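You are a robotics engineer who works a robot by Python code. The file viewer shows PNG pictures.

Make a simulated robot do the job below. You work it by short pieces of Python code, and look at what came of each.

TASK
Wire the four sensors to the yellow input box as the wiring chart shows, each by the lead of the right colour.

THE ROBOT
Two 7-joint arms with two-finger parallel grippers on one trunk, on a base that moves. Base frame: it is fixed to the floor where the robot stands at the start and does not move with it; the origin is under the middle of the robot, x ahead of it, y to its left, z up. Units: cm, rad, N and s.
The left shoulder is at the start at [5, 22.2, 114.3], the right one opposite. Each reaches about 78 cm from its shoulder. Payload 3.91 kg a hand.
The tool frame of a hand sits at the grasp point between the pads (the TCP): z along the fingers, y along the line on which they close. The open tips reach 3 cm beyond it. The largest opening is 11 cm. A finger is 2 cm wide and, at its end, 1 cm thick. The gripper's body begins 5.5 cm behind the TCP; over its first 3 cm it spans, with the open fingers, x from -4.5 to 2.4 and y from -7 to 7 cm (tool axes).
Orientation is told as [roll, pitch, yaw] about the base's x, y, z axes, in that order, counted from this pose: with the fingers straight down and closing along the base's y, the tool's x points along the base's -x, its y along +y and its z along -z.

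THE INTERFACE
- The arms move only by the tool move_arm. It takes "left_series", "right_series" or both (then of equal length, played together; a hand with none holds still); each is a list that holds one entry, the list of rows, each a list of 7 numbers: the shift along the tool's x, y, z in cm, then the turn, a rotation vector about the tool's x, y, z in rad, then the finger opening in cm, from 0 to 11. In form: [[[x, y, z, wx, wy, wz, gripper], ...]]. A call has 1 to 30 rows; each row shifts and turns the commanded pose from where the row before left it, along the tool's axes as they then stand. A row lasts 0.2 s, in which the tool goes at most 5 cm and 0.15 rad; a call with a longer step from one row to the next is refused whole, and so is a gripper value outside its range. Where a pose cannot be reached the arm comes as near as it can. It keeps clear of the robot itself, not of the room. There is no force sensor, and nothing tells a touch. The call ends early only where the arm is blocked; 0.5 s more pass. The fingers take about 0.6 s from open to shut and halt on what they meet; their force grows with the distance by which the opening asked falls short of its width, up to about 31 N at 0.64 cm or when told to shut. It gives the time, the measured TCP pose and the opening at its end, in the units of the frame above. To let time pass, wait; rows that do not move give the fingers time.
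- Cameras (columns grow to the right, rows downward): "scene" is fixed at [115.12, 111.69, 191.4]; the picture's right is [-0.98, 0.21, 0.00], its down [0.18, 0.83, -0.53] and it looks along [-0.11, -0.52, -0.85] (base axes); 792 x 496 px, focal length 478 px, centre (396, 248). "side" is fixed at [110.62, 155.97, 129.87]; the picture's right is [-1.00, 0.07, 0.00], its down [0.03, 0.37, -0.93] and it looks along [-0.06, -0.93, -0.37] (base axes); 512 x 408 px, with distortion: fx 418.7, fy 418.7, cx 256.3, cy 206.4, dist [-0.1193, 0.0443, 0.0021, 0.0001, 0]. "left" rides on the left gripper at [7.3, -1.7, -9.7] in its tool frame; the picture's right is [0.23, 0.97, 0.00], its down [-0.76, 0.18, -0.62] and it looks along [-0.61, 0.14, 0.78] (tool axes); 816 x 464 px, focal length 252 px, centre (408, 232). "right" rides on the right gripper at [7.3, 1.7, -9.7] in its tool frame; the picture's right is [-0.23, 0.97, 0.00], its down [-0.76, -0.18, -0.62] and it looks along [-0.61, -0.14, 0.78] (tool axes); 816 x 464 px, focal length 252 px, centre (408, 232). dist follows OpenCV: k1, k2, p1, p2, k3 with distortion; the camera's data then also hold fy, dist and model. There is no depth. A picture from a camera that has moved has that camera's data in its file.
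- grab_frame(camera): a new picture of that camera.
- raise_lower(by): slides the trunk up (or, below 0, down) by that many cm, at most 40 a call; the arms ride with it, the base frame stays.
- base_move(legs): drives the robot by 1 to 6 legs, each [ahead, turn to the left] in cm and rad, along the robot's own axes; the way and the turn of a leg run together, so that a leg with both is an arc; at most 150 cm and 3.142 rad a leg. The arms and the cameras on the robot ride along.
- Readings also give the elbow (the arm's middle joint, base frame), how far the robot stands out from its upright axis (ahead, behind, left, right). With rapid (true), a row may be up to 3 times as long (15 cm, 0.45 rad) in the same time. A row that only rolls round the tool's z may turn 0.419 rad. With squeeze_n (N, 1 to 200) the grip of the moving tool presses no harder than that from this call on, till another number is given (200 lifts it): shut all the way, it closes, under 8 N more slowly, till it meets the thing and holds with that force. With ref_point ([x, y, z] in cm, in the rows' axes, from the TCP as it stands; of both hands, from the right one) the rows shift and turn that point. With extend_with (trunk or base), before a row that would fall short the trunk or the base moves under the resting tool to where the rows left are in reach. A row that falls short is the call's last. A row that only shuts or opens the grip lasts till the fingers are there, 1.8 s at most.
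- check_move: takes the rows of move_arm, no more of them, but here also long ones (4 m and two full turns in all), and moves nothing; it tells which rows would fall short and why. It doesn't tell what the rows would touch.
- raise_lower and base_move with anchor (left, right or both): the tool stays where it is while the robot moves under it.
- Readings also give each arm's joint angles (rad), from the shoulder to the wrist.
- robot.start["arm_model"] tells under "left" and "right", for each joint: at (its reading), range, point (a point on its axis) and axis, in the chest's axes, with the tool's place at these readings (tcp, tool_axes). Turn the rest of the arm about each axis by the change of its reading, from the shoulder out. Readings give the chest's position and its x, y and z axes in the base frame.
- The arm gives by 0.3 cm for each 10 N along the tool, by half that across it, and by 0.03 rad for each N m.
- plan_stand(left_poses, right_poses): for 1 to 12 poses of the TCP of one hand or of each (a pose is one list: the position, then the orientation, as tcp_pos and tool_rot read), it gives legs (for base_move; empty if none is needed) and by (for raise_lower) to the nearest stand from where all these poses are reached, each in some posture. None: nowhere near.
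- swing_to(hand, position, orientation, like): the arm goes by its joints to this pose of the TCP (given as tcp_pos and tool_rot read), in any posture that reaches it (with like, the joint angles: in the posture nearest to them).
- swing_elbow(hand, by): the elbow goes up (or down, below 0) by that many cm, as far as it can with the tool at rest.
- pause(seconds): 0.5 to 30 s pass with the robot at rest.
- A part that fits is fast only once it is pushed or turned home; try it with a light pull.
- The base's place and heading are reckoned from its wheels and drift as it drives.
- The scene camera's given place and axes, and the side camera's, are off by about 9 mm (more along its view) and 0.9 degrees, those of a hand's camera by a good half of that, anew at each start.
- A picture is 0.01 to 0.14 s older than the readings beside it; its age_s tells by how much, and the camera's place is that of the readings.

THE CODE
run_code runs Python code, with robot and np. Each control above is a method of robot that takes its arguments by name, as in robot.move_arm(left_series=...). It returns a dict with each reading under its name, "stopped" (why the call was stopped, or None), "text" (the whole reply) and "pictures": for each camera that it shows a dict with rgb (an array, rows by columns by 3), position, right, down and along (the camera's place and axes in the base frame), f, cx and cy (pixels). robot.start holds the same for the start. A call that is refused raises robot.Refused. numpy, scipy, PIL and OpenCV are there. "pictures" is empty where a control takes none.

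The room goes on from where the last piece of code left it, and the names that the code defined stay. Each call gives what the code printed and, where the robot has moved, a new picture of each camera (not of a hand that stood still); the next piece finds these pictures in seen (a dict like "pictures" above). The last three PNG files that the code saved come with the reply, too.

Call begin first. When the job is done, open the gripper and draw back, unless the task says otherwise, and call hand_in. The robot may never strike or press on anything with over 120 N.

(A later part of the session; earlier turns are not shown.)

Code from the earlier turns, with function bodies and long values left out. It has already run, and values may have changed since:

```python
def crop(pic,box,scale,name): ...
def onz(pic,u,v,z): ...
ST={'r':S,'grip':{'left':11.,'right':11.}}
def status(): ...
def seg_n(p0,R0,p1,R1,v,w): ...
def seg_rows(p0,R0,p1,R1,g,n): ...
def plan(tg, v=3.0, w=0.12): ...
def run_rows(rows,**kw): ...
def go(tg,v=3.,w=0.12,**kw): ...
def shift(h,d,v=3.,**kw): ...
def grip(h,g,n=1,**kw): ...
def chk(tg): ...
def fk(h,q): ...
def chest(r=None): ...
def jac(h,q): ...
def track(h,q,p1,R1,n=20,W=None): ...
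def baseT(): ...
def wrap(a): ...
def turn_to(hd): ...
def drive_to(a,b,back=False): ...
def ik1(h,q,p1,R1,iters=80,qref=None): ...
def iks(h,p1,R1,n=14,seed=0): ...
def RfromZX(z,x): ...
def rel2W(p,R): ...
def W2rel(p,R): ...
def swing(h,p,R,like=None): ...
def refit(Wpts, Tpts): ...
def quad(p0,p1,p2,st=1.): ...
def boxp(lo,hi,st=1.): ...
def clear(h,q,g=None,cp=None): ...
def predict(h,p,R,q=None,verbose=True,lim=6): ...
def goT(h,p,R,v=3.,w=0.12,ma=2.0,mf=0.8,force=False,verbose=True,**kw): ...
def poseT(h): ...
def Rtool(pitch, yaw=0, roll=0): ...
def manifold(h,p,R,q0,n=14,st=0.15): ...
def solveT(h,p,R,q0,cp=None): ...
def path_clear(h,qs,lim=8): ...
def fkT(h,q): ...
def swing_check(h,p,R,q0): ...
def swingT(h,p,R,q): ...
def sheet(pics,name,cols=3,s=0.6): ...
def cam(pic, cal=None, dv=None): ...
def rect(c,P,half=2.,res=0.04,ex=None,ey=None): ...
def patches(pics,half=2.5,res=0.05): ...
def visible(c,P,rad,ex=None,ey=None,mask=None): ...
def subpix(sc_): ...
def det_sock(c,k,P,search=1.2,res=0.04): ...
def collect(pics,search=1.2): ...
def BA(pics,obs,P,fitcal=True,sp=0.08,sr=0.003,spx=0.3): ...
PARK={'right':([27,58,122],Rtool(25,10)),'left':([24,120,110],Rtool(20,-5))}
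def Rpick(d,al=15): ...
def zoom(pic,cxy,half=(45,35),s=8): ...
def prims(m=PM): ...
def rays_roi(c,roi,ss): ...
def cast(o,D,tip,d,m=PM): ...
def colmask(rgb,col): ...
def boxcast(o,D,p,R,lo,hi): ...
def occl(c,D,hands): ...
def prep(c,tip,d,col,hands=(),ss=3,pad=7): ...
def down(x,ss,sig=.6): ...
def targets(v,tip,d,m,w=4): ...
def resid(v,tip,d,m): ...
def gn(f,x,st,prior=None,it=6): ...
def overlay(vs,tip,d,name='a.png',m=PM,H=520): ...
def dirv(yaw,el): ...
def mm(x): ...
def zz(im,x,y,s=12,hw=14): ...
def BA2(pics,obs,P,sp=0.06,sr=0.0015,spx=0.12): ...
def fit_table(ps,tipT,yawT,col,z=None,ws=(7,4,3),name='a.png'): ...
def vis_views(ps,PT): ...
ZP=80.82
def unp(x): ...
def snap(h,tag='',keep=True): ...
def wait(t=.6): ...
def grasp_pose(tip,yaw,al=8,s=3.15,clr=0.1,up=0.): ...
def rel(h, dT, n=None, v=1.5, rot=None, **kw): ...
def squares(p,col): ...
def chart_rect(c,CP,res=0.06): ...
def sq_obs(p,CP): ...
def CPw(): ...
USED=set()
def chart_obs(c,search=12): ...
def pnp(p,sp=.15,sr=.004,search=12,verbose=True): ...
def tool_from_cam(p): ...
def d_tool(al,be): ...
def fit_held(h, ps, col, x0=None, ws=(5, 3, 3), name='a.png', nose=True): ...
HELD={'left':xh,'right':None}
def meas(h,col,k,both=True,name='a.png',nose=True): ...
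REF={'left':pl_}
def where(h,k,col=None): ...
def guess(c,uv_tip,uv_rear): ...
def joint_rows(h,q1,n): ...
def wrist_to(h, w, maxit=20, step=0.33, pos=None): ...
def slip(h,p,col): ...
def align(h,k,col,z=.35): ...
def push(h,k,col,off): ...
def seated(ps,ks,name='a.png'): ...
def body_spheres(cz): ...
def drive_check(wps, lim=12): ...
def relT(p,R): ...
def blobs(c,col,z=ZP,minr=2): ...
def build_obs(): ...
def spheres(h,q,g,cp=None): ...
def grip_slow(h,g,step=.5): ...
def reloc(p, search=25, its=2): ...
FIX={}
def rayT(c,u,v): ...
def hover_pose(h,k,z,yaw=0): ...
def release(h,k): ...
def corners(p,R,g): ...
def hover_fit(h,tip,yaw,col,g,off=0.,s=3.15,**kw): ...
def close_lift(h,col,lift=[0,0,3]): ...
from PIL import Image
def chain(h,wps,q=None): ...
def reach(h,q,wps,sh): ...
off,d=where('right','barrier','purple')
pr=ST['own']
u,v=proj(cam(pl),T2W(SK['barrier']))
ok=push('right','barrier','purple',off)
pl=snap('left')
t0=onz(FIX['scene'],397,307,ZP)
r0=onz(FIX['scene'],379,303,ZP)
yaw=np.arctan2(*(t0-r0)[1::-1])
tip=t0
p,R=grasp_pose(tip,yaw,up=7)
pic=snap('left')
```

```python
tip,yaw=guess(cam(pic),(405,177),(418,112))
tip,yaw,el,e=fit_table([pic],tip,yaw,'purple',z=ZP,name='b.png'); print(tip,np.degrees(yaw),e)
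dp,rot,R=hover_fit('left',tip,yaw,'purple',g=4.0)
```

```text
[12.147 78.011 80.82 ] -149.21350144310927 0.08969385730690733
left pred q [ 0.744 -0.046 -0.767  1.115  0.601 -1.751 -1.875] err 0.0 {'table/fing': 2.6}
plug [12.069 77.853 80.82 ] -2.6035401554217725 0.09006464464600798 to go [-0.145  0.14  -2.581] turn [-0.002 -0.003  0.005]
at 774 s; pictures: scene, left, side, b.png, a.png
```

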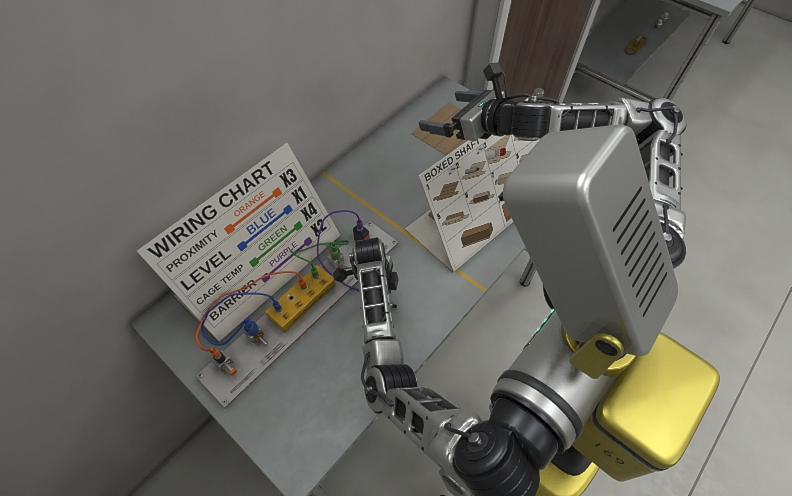

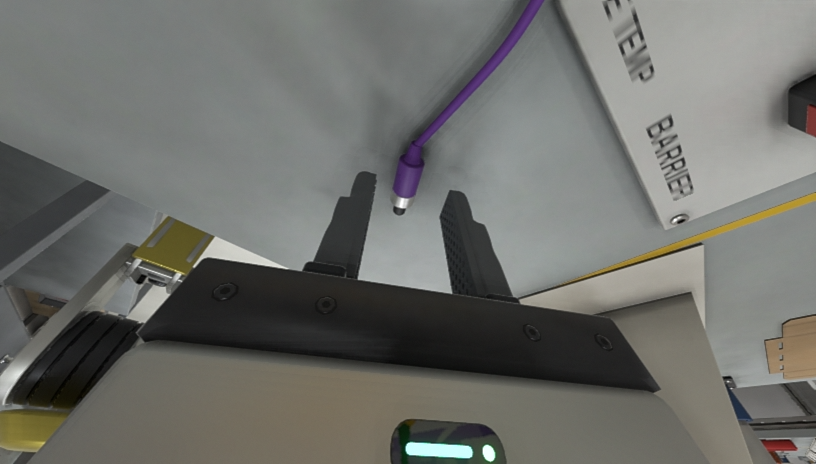

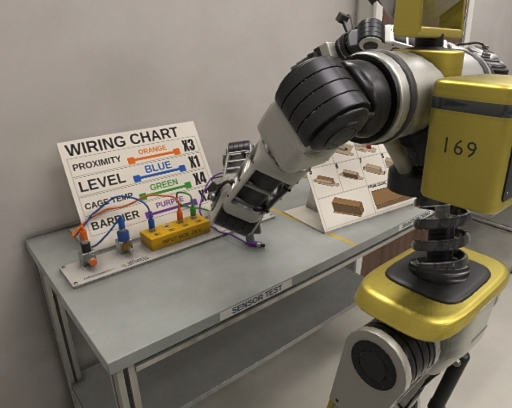

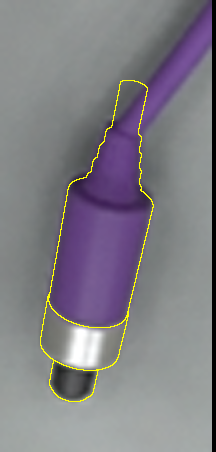

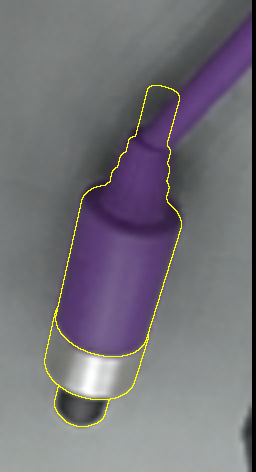

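```python
rel('left',dp,v=.7,rot=rot); print(poseT('left')[0])
close_lift('left','purple'); status()
```

```text
[15.157 79.94  83.12 ]
[15.153 79.968 83.11 ] 1.46
[15.2   79.897 86.06 ] 1.45
held [-0.079 -0.011  2.198  0.151  0.005] e 0.088 tipT [12.182 78.097 83.832] dT [-0.854 -0.519 -0.01 ] tcpT [15.206 79.931 86.029]
left W [119.41  37.69  86.06] T [15.2   79.897 86.06 ] rpy [ 0.006 -0.14   2.744] g 1.45 elbowT [ -4.937  99.272 101.99 ] q [ 0.747 -0.035 -0.766  1.14   0.613 -1.763 -1.866]
right W [100.48  17.91 123.68] T [ 19.93  52.93 123.68] rpy [-0.012  1.136  2.189] g 10.96 elbowT [-13.985  30.013 124.82 ] q [ 1.707  1.211 -1.388  2.19   0.819 -1.183 -2.035]
base [92.1, 74.88, -0.942] T [-30.941  79.911] -0.005 chest z 122.93 out [55.5, 29.3, 29.3, 55.8] t 776.3
at 776 s; pictures: scene, left, side, b.png, a.png
```

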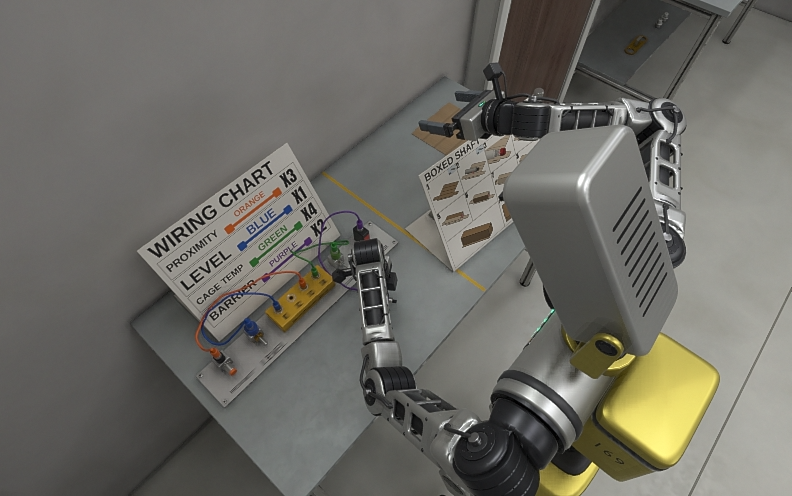

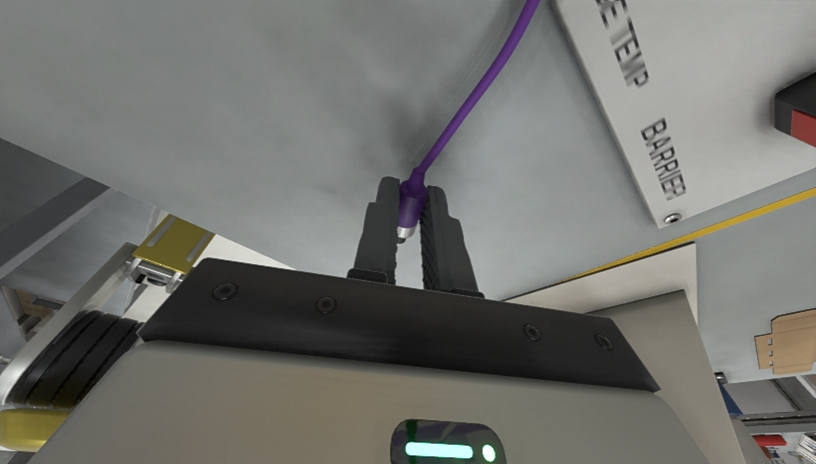

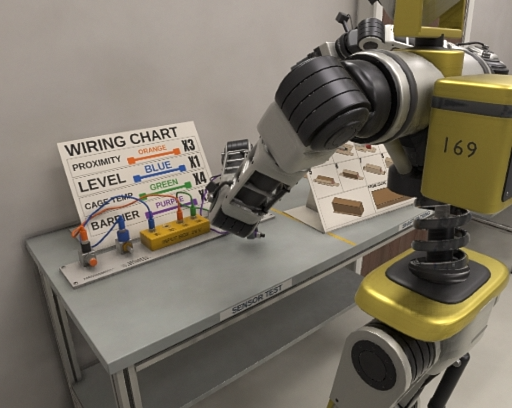

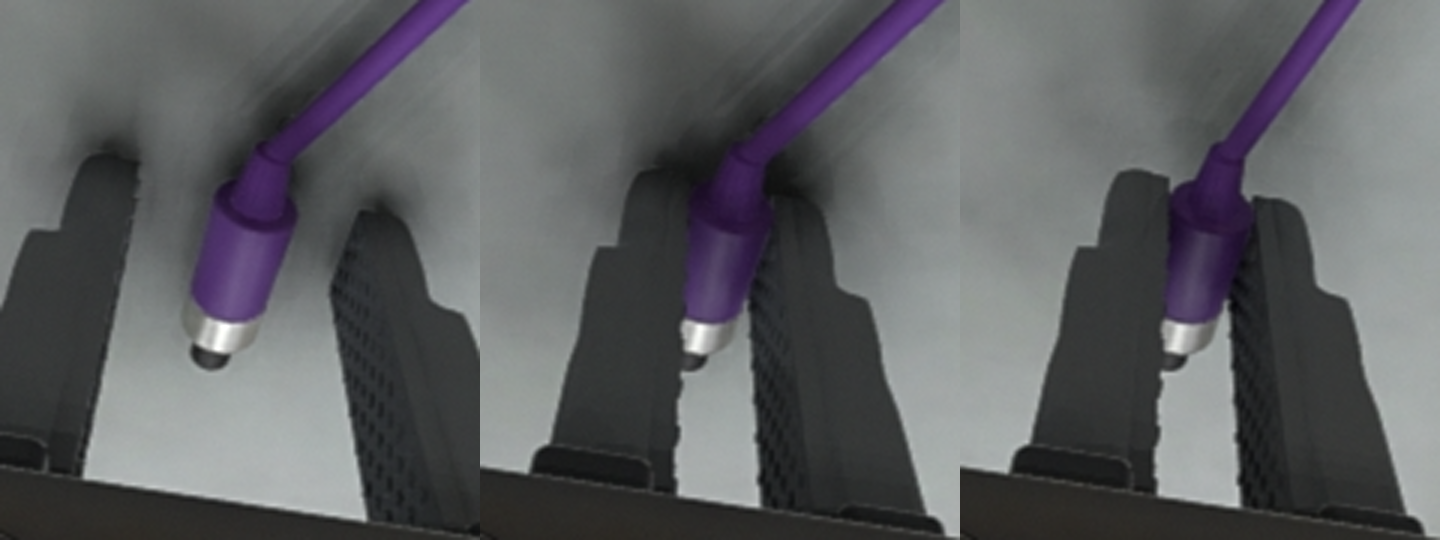

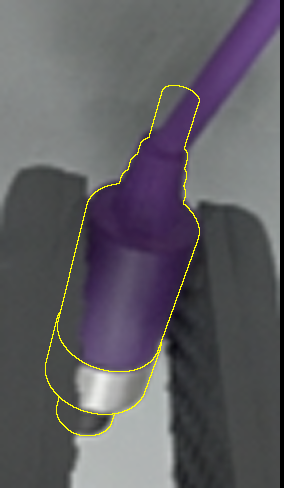

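```python
goT('left',[18,81,97],Rtool(80,20),v=2)
goT('left',[21,83,107],Rtool(45,5),v=2)
goT('left',[25,87,108],Rtool(9,0),v=2)
status(); ps=snap('scene'); crop(ps,(240,180,420,330),5,'a.png')
```

```text
left pred q [ 0.903  0.018 -0.853  1.409  0.533 -1.931 -1.917] err 0.0 {'table/fing': 4.0}
  off left [-0.127 -0.297  0.08 ] 0.004
left pred q [ 1.014  0.218 -1.027  1.805  0.282 -1.787 -2.02 ] err 0.0 {}
left pred q [ 0.897  0.464 -1.204  1.886 -0.342 -1.296 -1.82 ] err 0.0 {}
left W [130.94  34.2  107.88] T [ 24.839  87.121 107.88 ] rpy [-0.003  1.417  2.204] g 1.45 elbowT [ -4.181 114.031 106.61 ] q [ 0.895  0.473 -1.21   1.897 -0.349 -1.3   -1.812]
right W [100.44  17.93 123.76] T [ 19.89   52.909 123.76 ] rpy [-0.012  1.135  2.189] g 10.96 elbowT [-14.317  30.219 124.78 ] q [ 1.705  1.211 -1.389  2.19   0.815 -1.18  -2.033]
base [92.1, 74.88, -0.942] T [-30.941  79.911] -0.005 chest z 123.08 out [59.0, 29.3, 40.6, 55.8] t 782.1
at 782 s; pictures: scene, left, side, a.png
```

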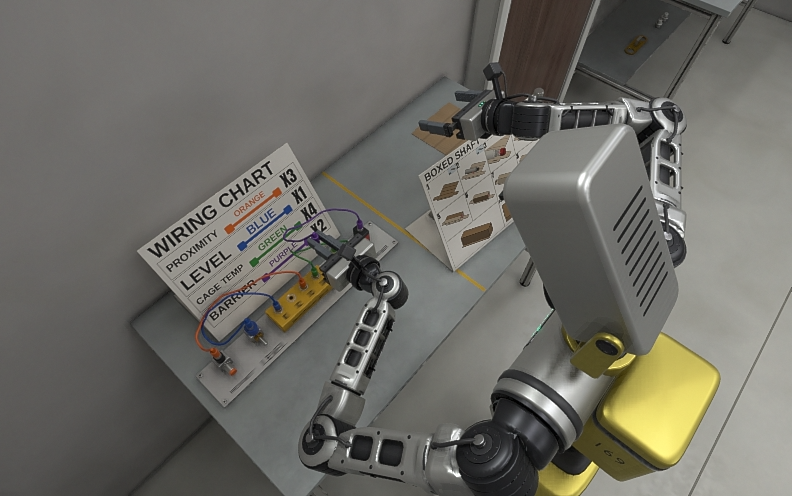

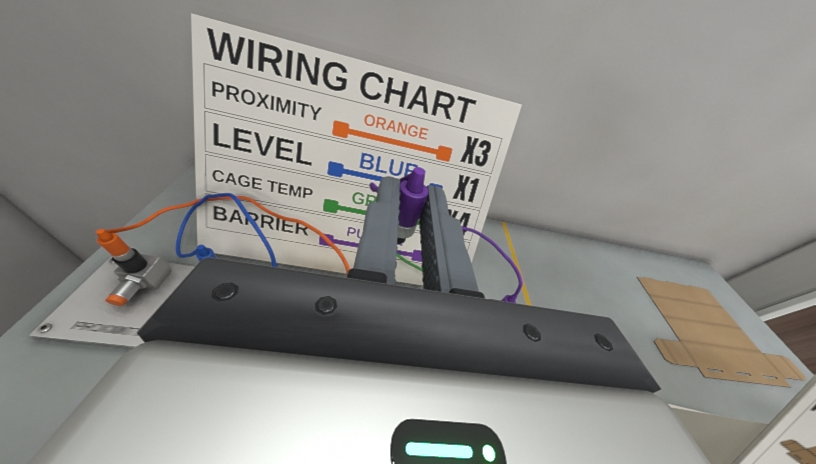

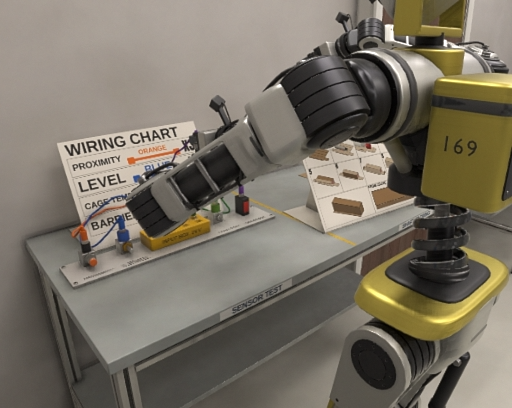

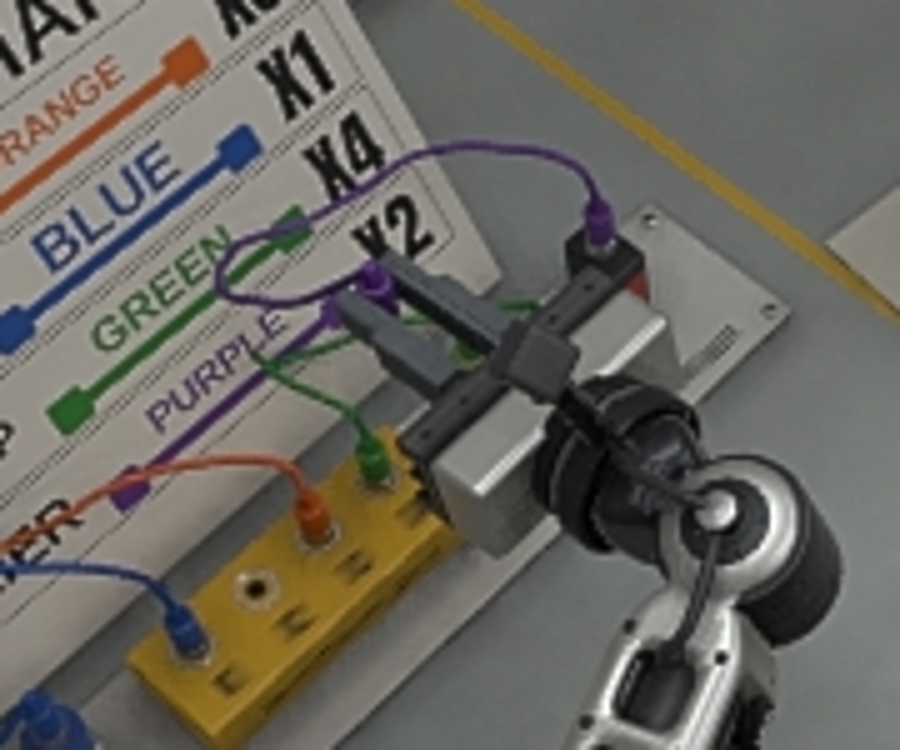

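```python
goT('left',[24,92,102],Rtool(9,0),v=2)
goT('right',[14,64,121],Rtool(20,30)); goT('right',[16,73,101],Rtool(8,42))
wait(.6)
pl=snap('left'); pr=snap('right'); pnp(pl); pnp(pr)
x1,tp,dT=fit_held('left',[pl,pr],'purple',HELD['left'],ws=(5,3,3,2),name='b.png')
goT('left',[24,89,103.5],Rtool(9,0),v=2); wait(.6)
pl=snap('left'); pr=snap('right'); pnp(pl); pnp(pr)
x2,tp,dT=fit_held('left',[pl,pr],'purple',x1,ws=(4,3,3,2)); status()
```

```text
left pred q [ 0.774  0.621 -1.238  1.89  -0.466 -1.161 -1.668] err 0.0 {}
right pred q [ 1.606  1.248 -1.417  2.389  0.81  -0.773 -2.16 ] err 0.0 {}
  off right [-0.299  0.076 -0.27 ] 0.005
right pred q [ 0.711  0.876 -1.263  2.025 -0.53  -0.362 -1.634] err 0.0 {'sign/body': 5.0}
left pnp 32 0 med px 0.05 sock px [] dvT [ 0.064  0.022 -0.005] [-0.001  0.     0.004]
right pnp 23 0 med px 0.08 sock px [] dvT [ 0.103  0.176 -0.001] [-0.001 -0.     0.001]
held [-0.085 -0.005  2.311  0.126 -0.016] e 0.16 tipT [26.336 92.153 98.553] dT [-0.028  0.016 -0.999] tcpT [ 24.153  92.09  102.139]
left pred q [ 0.804  0.532 -1.237  1.88  -0.445 -1.228 -1.725] err 0.0 {'other/': 4.1}
  off left [-0.277 -0.209 -0.09 ] 0.001
left pnp 30 0 med px 0.04 sock px [] dvT [ 0.09   0.062 -0.009] [-0.001 -0.001  0.002]
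right pnp 17 0 med px 0.07 sock px [] dvT [0.085 0.042 0.007] [-0.001  0.001  0.001]
held [-0.044 -0.021  2.272  0.122 -0.01 ] e 0.158 tipT [26.337 88.813 99.873] dT [-0.032  0.01  -0.999] tcpT [ 24.2    88.754 103.414]
left W [131.7   35.78 103.43] T [ 24.016  88.669 103.43 ] rpy [0.002 1.415 2.207] g 1.45 elbowT [ -6.558 114.933 104.76 ] q [ 0.801  0.522 -1.237  1.873 -0.454 -1.23  -1.724]
right W [114.43  32.83 101.09] T [ 16.167  73.006 101.09 ] rpy [0.015 1.431 2.95 ] g 10.96 elbowT [-12.516  35.659 107.79 ] q [ 0.707  0.876 -1.253  2.026 -0.51  -0.363 -1.656]
base [92.1, 74.88, -0.942] T [-30.941  79.911] -0.005 chest z 123.08 out [58.3, 29.3, 41.9, 50.5] t 790.0
at 790 s; pictures: scene, right, left, side, b.png, a.png
```

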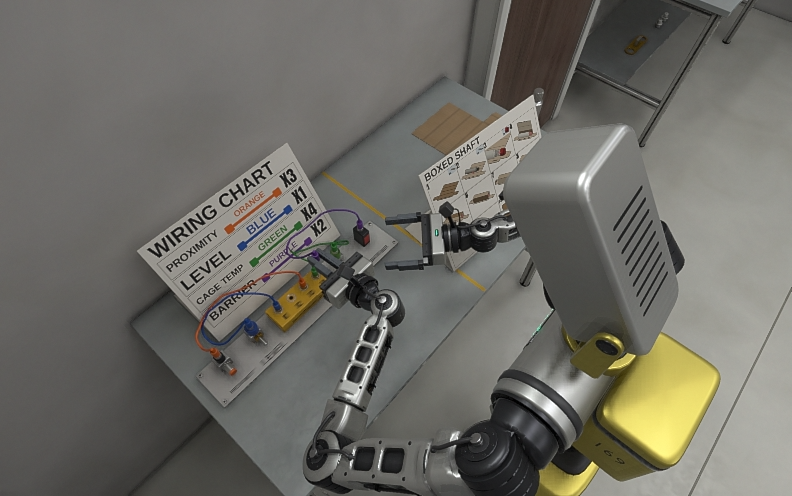

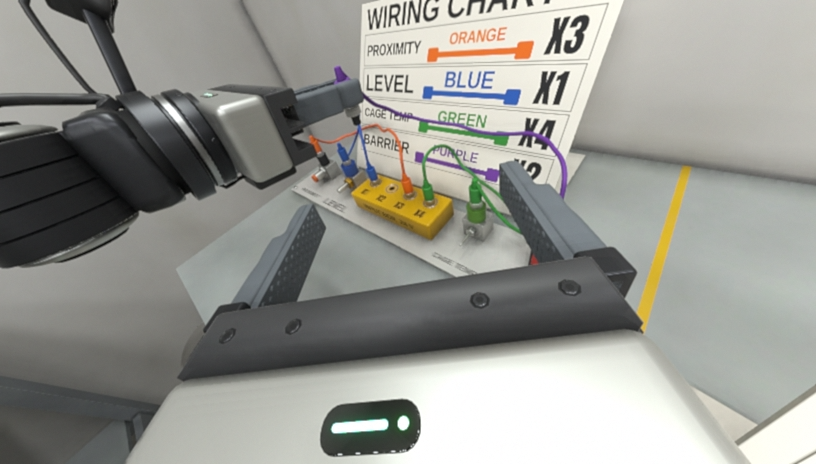

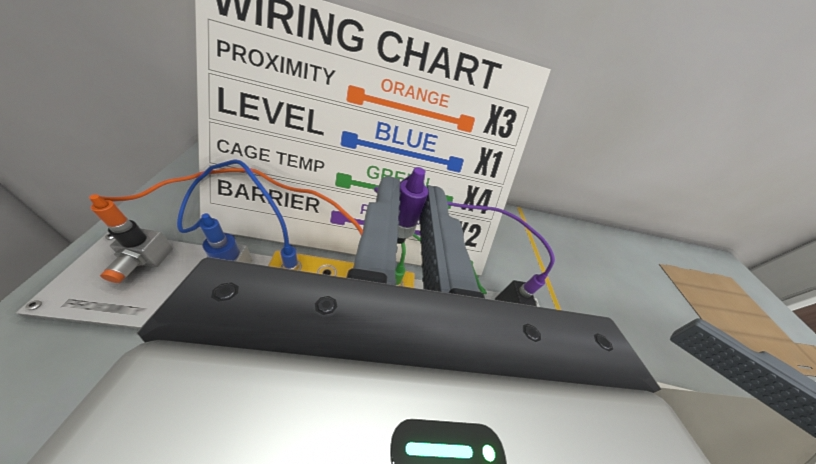

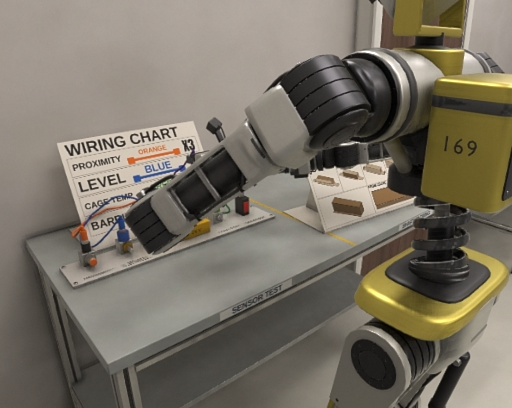

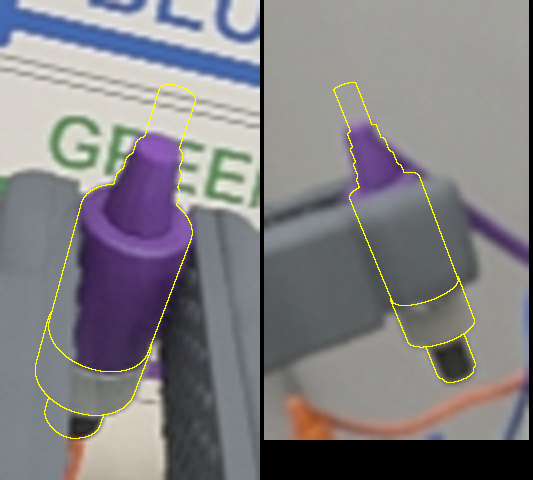

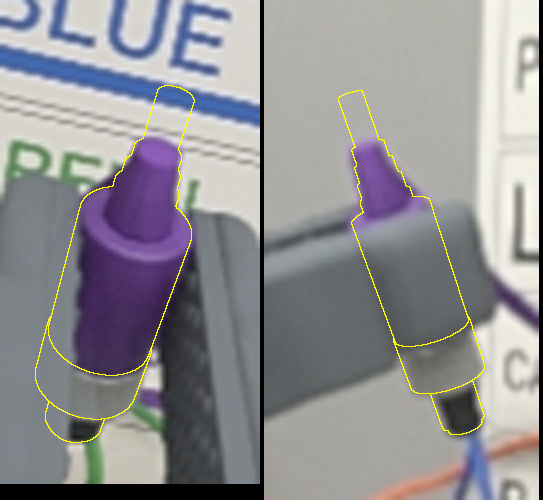

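```python
HELD['left']=(x1+x2)/2; REF['left']=pl
goT('left',[25,95,98],Rtool(8,0),v=2)
p,R=hover_pose('left','X2',3.0,0); goT('left',p+[-3,0,1.5],R,v=1.5); goT('left',p,R,v=1.); wait(.5)
off,d=where('left','X2','purple'); p2=snap('right'); crop(p2,(300,80,600,260),3.2,'a.png'); status()
```

```text
left pred q [ 0.712  0.667 -1.243  1.781 -0.586 -1.032 -1.532] err 0.0 {'other/': 4.4}
  off left [ 0.176  0.284 -0.04 ] 0.002
left pred q [ 0.669  0.567 -1.258  1.526 -0.763 -0.921 -1.356] err 0.0 {}
left pred q [ 0.702  0.488 -1.249  1.344 -0.808 -0.833 -1.287] err 0.0 {'box/fing': 5.0, 'box/body': 5.6}
  off [0.192 0.048 3.003] tilt [0.002 0.004] readz 91.0 g 1.45 slip px [-0.02  -0.014]
left W [140.46  34.43  91.  ] T [30.291 94.929 91.   ] rpy [0.071 1.447 2.276] g 1.45 elbowT [ -8.023 113.987 102.63 ] q [ 0.7    0.487 -1.244  1.342 -0.81  -0.831 -1.288]
right W [114.43  32.83 101.09] T [ 16.167  73.006 101.09 ] rpy [0.015 1.431 2.95 ] g 10.96 elbowT [-12.386  35.65  107.98 ] q [ 0.707  0.876 -1.253  2.026 -0.51  -0.363 -1.656]
base [92.1, 74.88, -0.942] T [-30.941  79.911] -0.005 chest z 123.08 out [64.4, 29.3, 41.6, 50.5] t 794.8
at 795 s; pictures: scene, left, side, a.png
```

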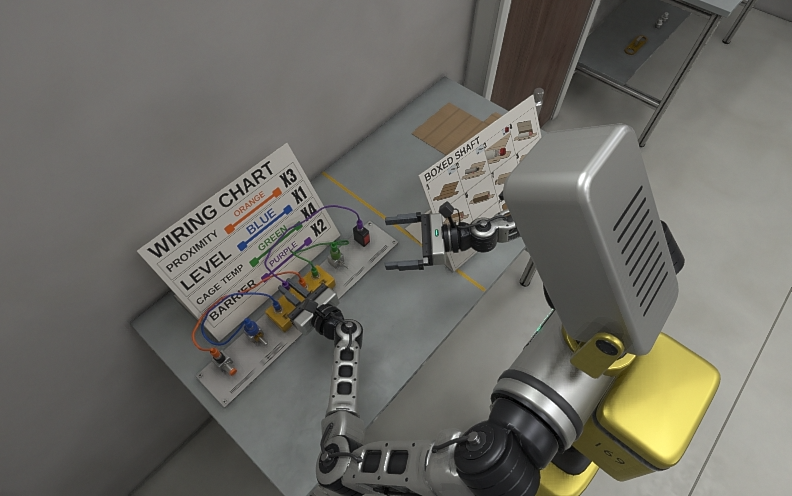

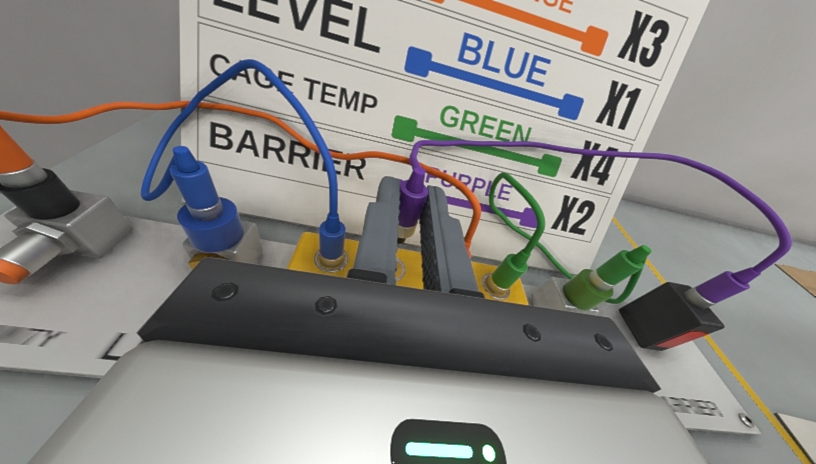

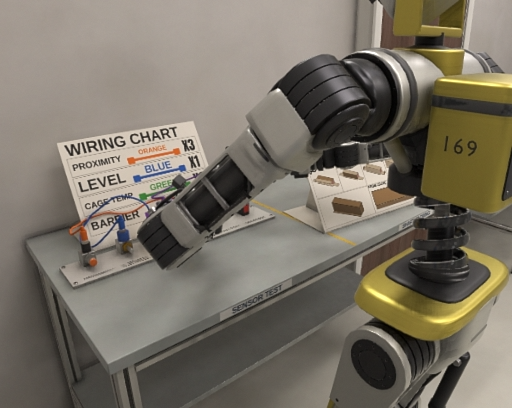

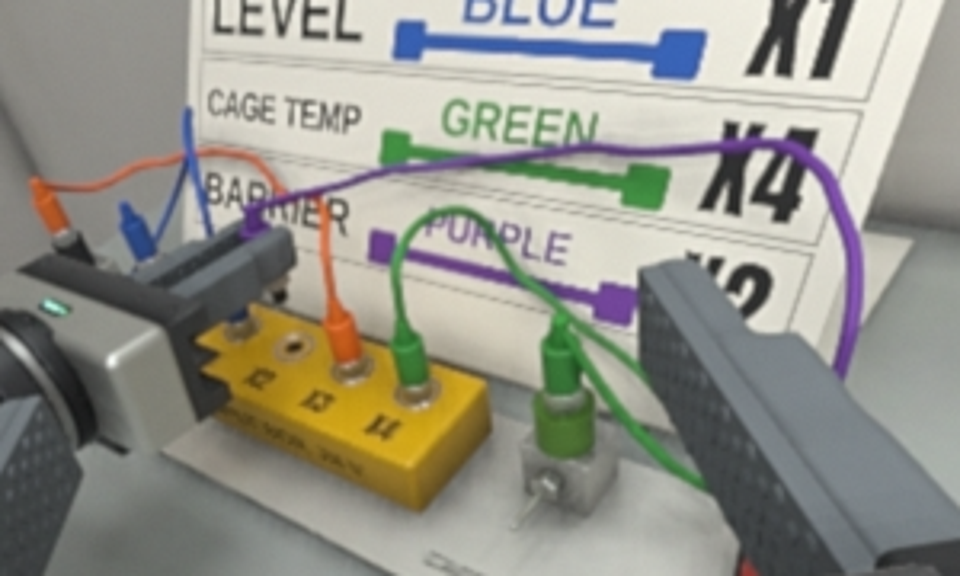

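```python
off=align('left','X2','purple',z=.4); off,d=where('left','X2','purple')
p2=snap('right'); crop(p2,(350,120,450,220),8,'a.png')
```

```text
off [0.192 0.048 3.003] tilt [0.002 0.004] readz 91.0 g 1.45 slip px [-0.042  0.024]
  off [-0.097 -0.056  0.512] tilt [0.001 0.004] readz 88.44 g 1.45 slip px [0.169 0.631]
  off [0.001 0.042 0.279] tilt [0.002 0.004] readz 88.23 g 1.46 slip px [0.204 0.491]
  off [0.001 0.042 0.279] tilt [0.002 0.004] readz 88.23 g 1.46 slip px [0.133 0.521]
at 797 s; pictures: scene, left, side, a.png
```

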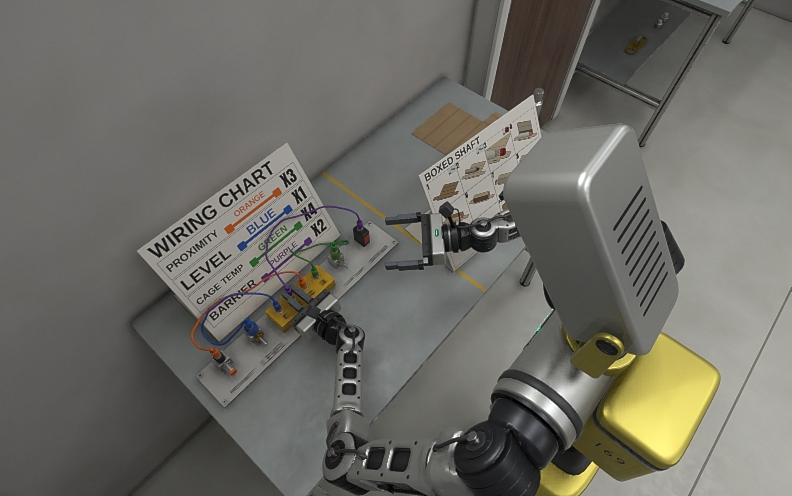

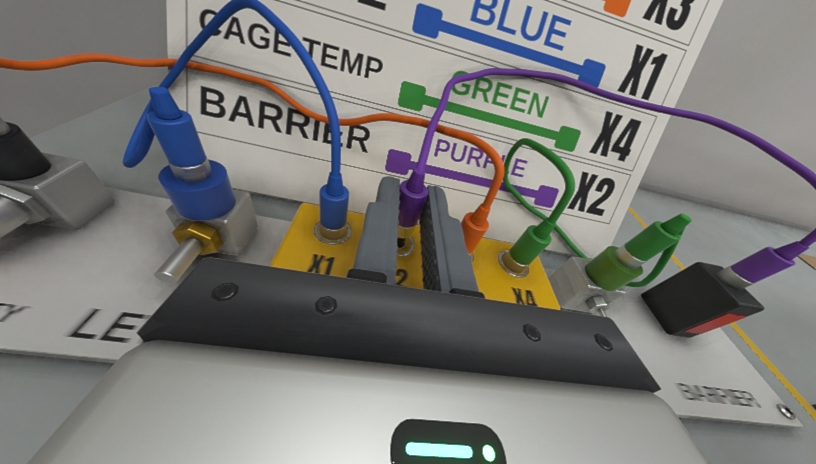

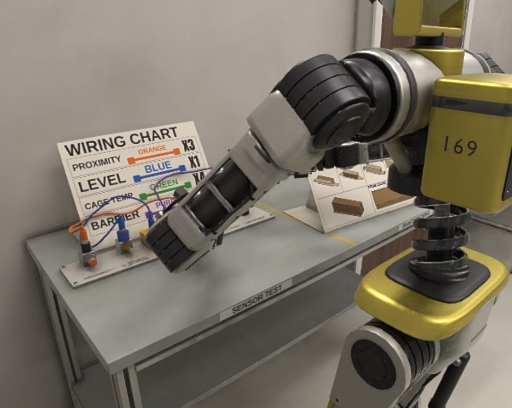

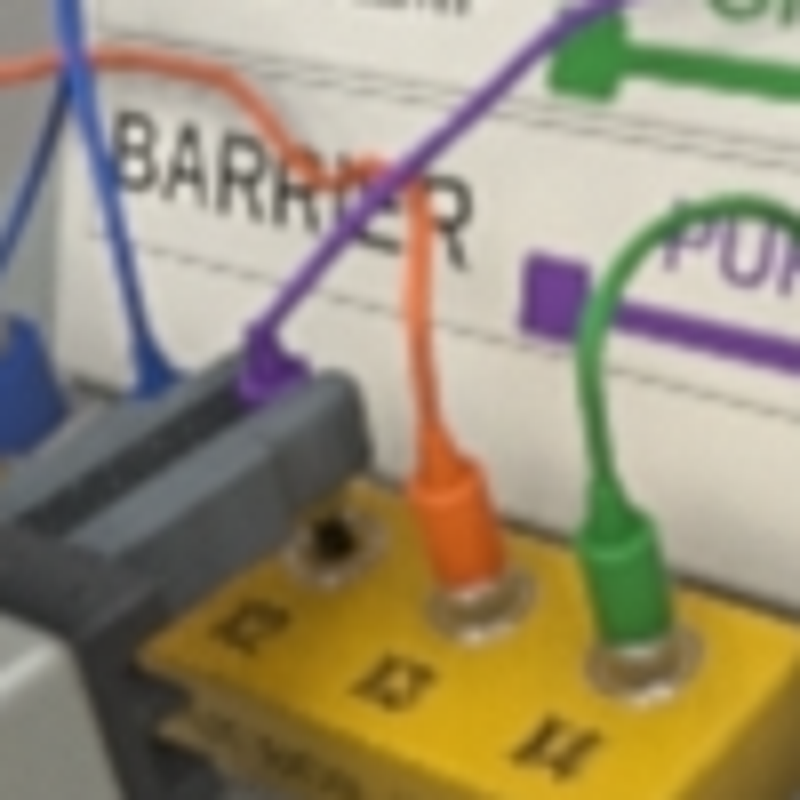

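```python
ok=push('left','X2','purple',off); print(ok)
p2=snap('right'); crop(p2,(350,120,450,220),8,'a.png')
```

```text
cmd -0.07  off [-0.028  0.051 -0.043] tilt [0.002 0.005] readz 87.87 g 1.46 slip px [0.114 0.536]
cmd -0.42  off [-0.017  0.048 -0.245] tilt [0.004 0.006] readz 87.66 g 1.46 slip px [0.129 0.547]
cmd -0.77  off [-0.023  0.05  -0.463] tilt [0.007 0.006] readz 87.45 g 1.46 slip px [0.091 0.522]
cmd -1.02  off [-0.024  0.05  -0.541] tilt [0.01  0.003] readz 87.36 g 1.46 slip px [0.182 0.487]
cmd -1.27  off [-0.021  0.047 -0.627] tilt [0.012 0.001] readz 87.29 g 1.46 slip px [0.125 0.505]
cmd -1.52  off [-0.012  0.053 -0.926] tilt [0.014 0.002] readz 86.87 g 1.46 slip px [0.147 0.492]
cmd -1.77  off [-0.012  0.053 -1.05 ] tilt [0.014 0.002] readz 86.97 g 1.46 slip px [0.138 0.46 ]
cmd -2.02  off [-0.007  0.054 -1.057] tilt [0.018 0.003] readz 86.96 g 1.46 slip px [0.15  0.484]
cmd -0.81  off [-0.022  0.053 -1.043] tilt [-0.006  0.002] readz 87.02 g 1.46 slip px [0.082 0.547]
cmd -1.11  off [-0.018  0.052 -1.051] tilt [-0.005  0.001] readz 87.02 g 1.46 slip px [0.073 0.521]
depth -1.0569374814116372 after pull -1.051282201202909
True
at 803 s; pictures: scene, left, side, a.png
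```

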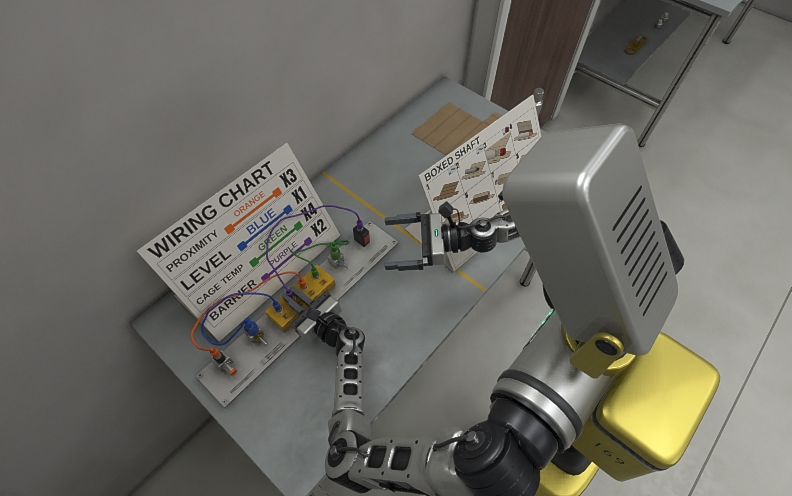

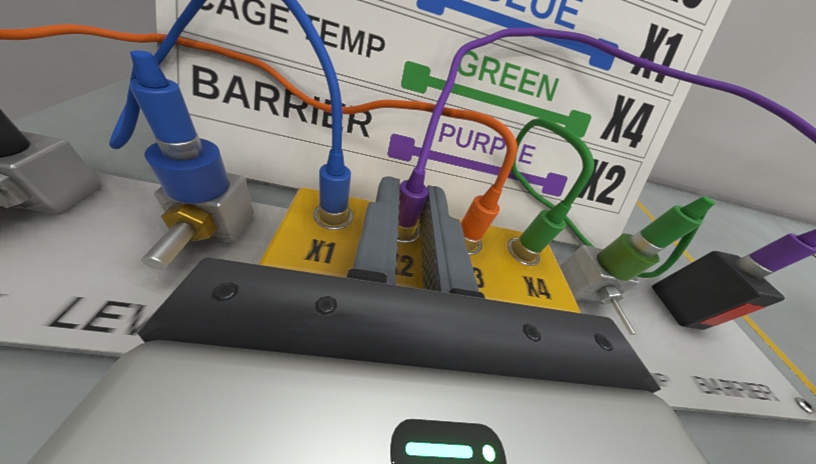

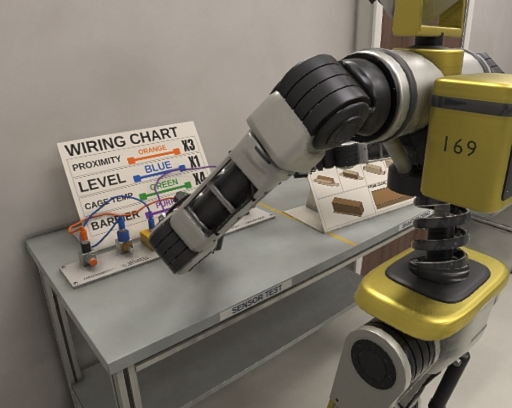

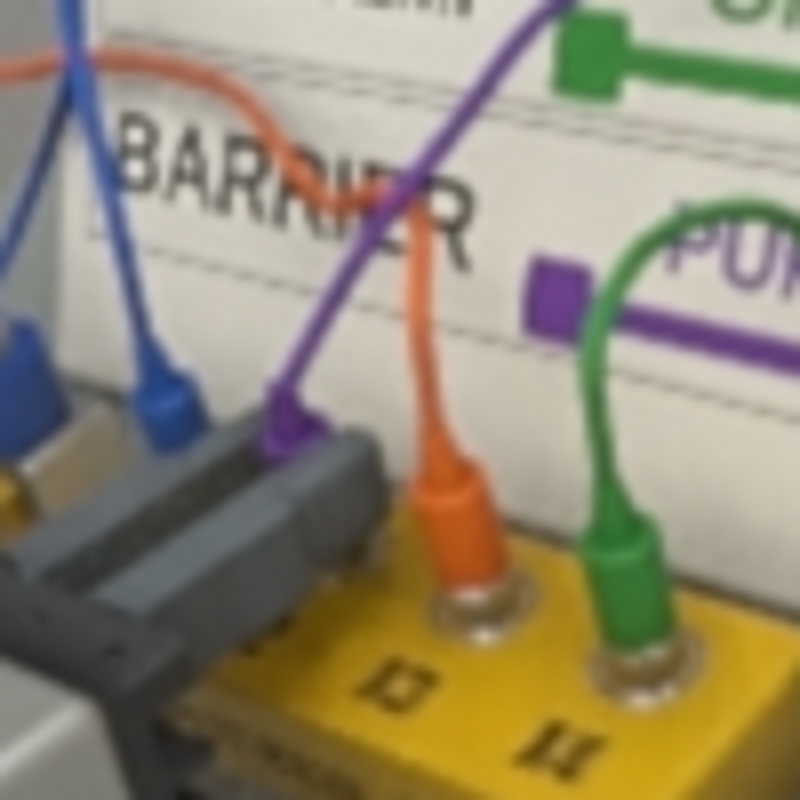

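```python
release('left','X2')
goT('left',[19,95,93],Rtool(8,0),v=1.5); grip('left',11); wait(.6)
pa=snap('left'); pnp(pa); pr=snap('right'); pnp(pr)
seated([pa,pr],['X1','X2','X3','X4'],name='a.png'); Image.fromarray(pa['rgb']).save('b.png'); status()
```

```text
left pred q [ 0.524  0.693 -1.273  1.842 -0.8   -1.097 -1.428] err 0.0 {}
left pnp 27 0 med px 0.05 sock px [] dvT [0.126 0.005 0.005] [-0.002 -0.001  0.003]
right pnp 19 0 med px 0.07 sock px [] dvT [ 0.105  0.073 -0.029] [-0.001 -0.     0.002]
X1 2 views: tip offset [-0.001 -0.001 -0.983] tilt [ 0.001 -0.   ] e 0.12
X2 2 views: tip offset [-0.001  0.002 -1.032] tilt [-0.001 -0.002] e 0.1
X3 2 views: tip offset [-0.004 -0.001 -1.107] tilt [ 0.002 -0.001] e 0.26
X4 2 views: tip offset [-0.004 -0.001 -1.068] tilt [ 0.002 -0.002] e 0.22
left W [133.9   43.7   92.84] T [18.937 95.132 92.84 ] rpy [-0.009  1.434  2.19 ] g 11.01 elbowT [-13.55  119.401 102.61 ] q [ 0.518  0.698 -1.265  1.838 -0.808 -1.082 -1.422]
right W [114.56  32.75 101.1 ] T [ 16.309  73.063 101.1  ] rpy [0.014 1.43  2.947] g 10.96 elbowT [-12.394  35.792 107.97 ] q [ 0.707  0.873 -1.253  2.026 -0.51  -0.365 -1.656]
base [92.1, 74.88, -0.942] T [-30.941  79.911] -0.005 chest z 123.17 out [54.0, 29.3, 46.6, 50.4] t 809.7
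at 810 s; pictures: scene, left, side, a.png, b.png
```

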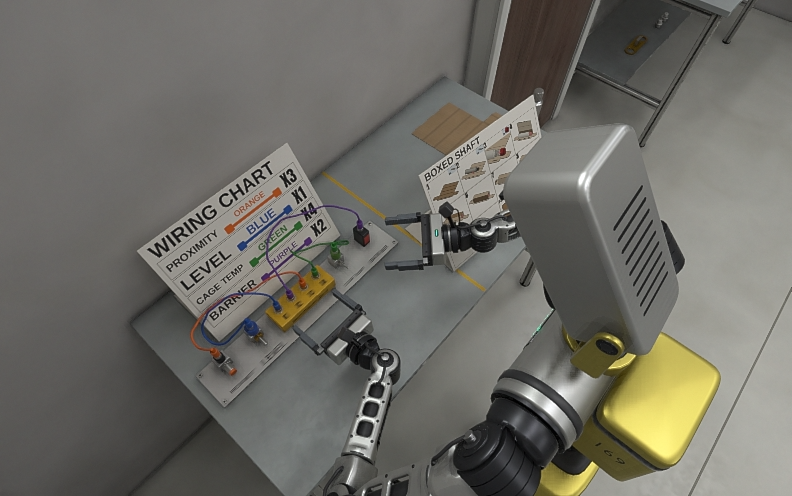

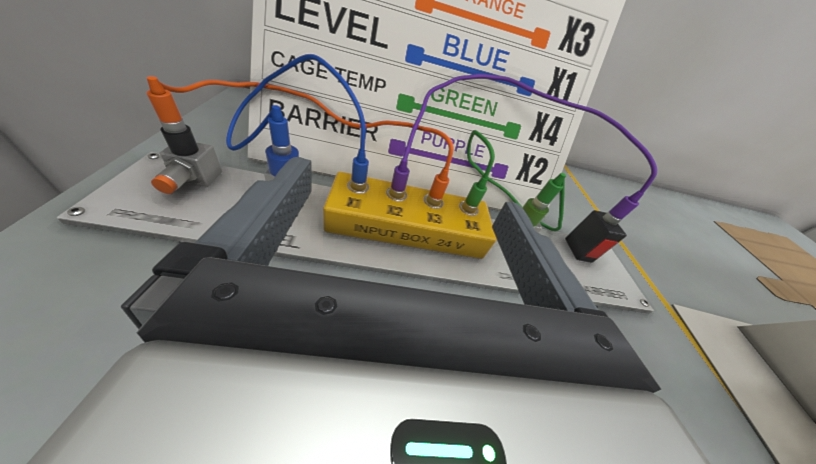

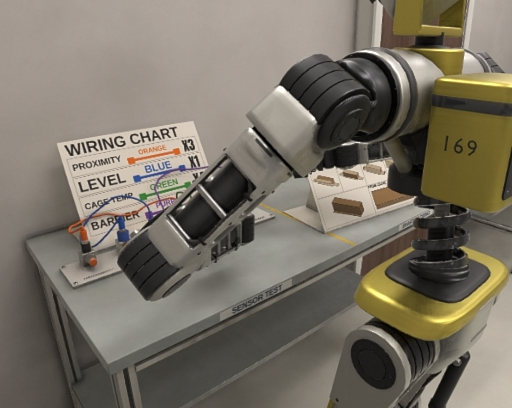

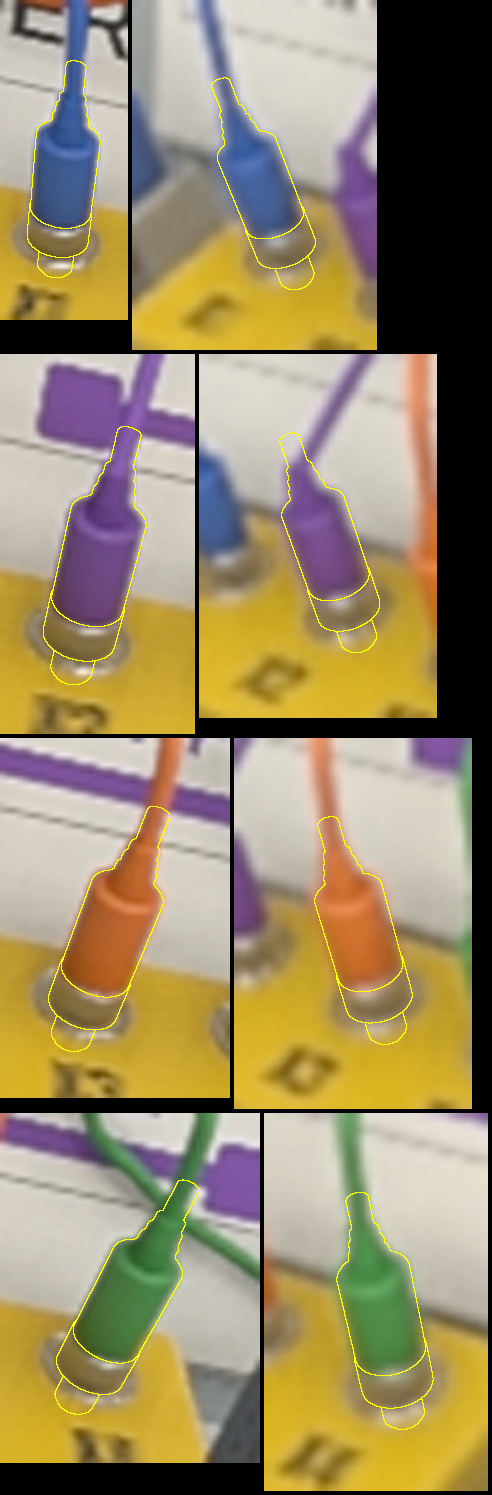

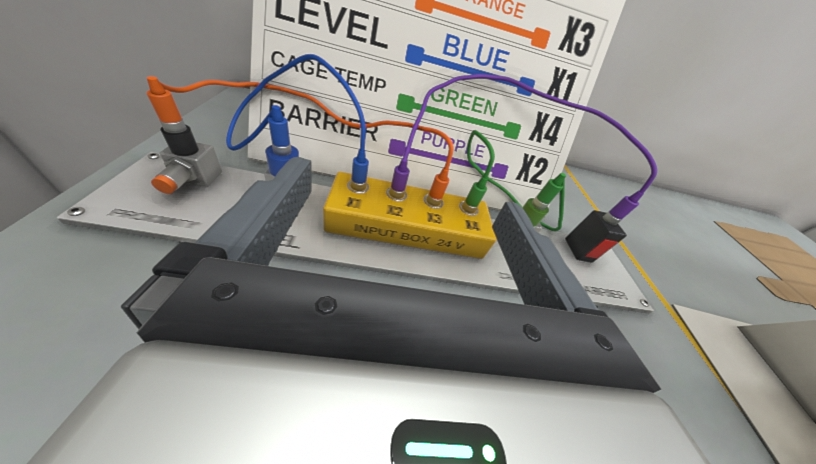

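```python
goT('right',[14,64,121],Rtool(20,30)); goT('right',*PARK['right'])
goT('left',[19,111,94],Rtool(8,0),v=2); wait(.6); pb=snap('left'); pnp(pb)
seated([pb],['prox','level'],name='c1.png')
goT('left',[19,77,95],Rtool(8,-10),v=2); wait(.6); pc_=snap('left'); pnp(pc_)
seated([pc_],['temp','barrier'],name='c2.png')
sheet([pb['rgb'][40:290,220:600],pc_['rgb'][40:290,220:600]],'a.png',1,2.6); status()
```

```text
right pred q [ 1.608  1.256 -1.422  2.395  0.807 -0.769 -2.158] err 0.0 {'sign/body': 5.3}
  off right [0.271 0.146 0.39 ] 0.005
right pred q [ 1.702  1.207 -1.382  2.185  0.819 -1.183 -2.046] err 0.0 {}
  off right [-0.128 -0.245 -0.33 ] 0.003
left pred q [ 0.471  1.122 -1.187  1.858 -0.886 -0.82  -1.072] err 0.0 {}
left pnp 23 0 med px 0.04 sock px [] dvT [ 0.035 -0.005  0.064] [-0.001 -0.001  0.003]
prox 1 views: tip offset [-0.    -0.001 -1.062] tilt [-0. -0.] e 0.13
level 1 views: tip offset [-0.    -0.    -0.748] tilt [-0.  0.] e 0.21
left pred q [ 0.622  0.258 -1.349  1.648 -0.761 -1.118 -1.624] err 0.0 {}
  off left [-0.066 -0.242  0.3  ] 0.003
left pnp 25 0 med px 0.05 sock px [] dvT [0.121 0.087 0.015] [-0.001 -0.     0.002]
temp 1 views: tip offset [-0.001 -0.004 -0.93 ] tilt [0.003 0.001] e 0.23
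barrier 1 views: tip offset [-0.001 -0.002 -1.015] tilt [0.001 0.   ] e 0.08
left W [119.26  32.69  95.3 ] T [19.14  76.815 95.3  ] rpy [0.001 1.434 2.031] g 11.01 elbowT [ -8.347 107.685 100.06 ] q [ 0.635  0.255 -1.354  1.651 -0.75  -1.126 -1.627]
right W [100.47  17.66 123.68] T [ 20.126  52.774 123.68 ] rpy [-0.004  1.135  2.199] g 10.96 elbowT [-14.13   30.069 125.2  ] q [ 1.721  1.208 -1.408  2.176  0.819 -1.171 -2.042]
base [92.1, 74.88, -0.942] T [-30.941  79.911] -0.005 chest z 123.01 out [54.4, 29.3, 33.7, 55.7] t 820.3
at 820 s; pictures: scene, right, left, side, c1.png, c2.png, a.png
```

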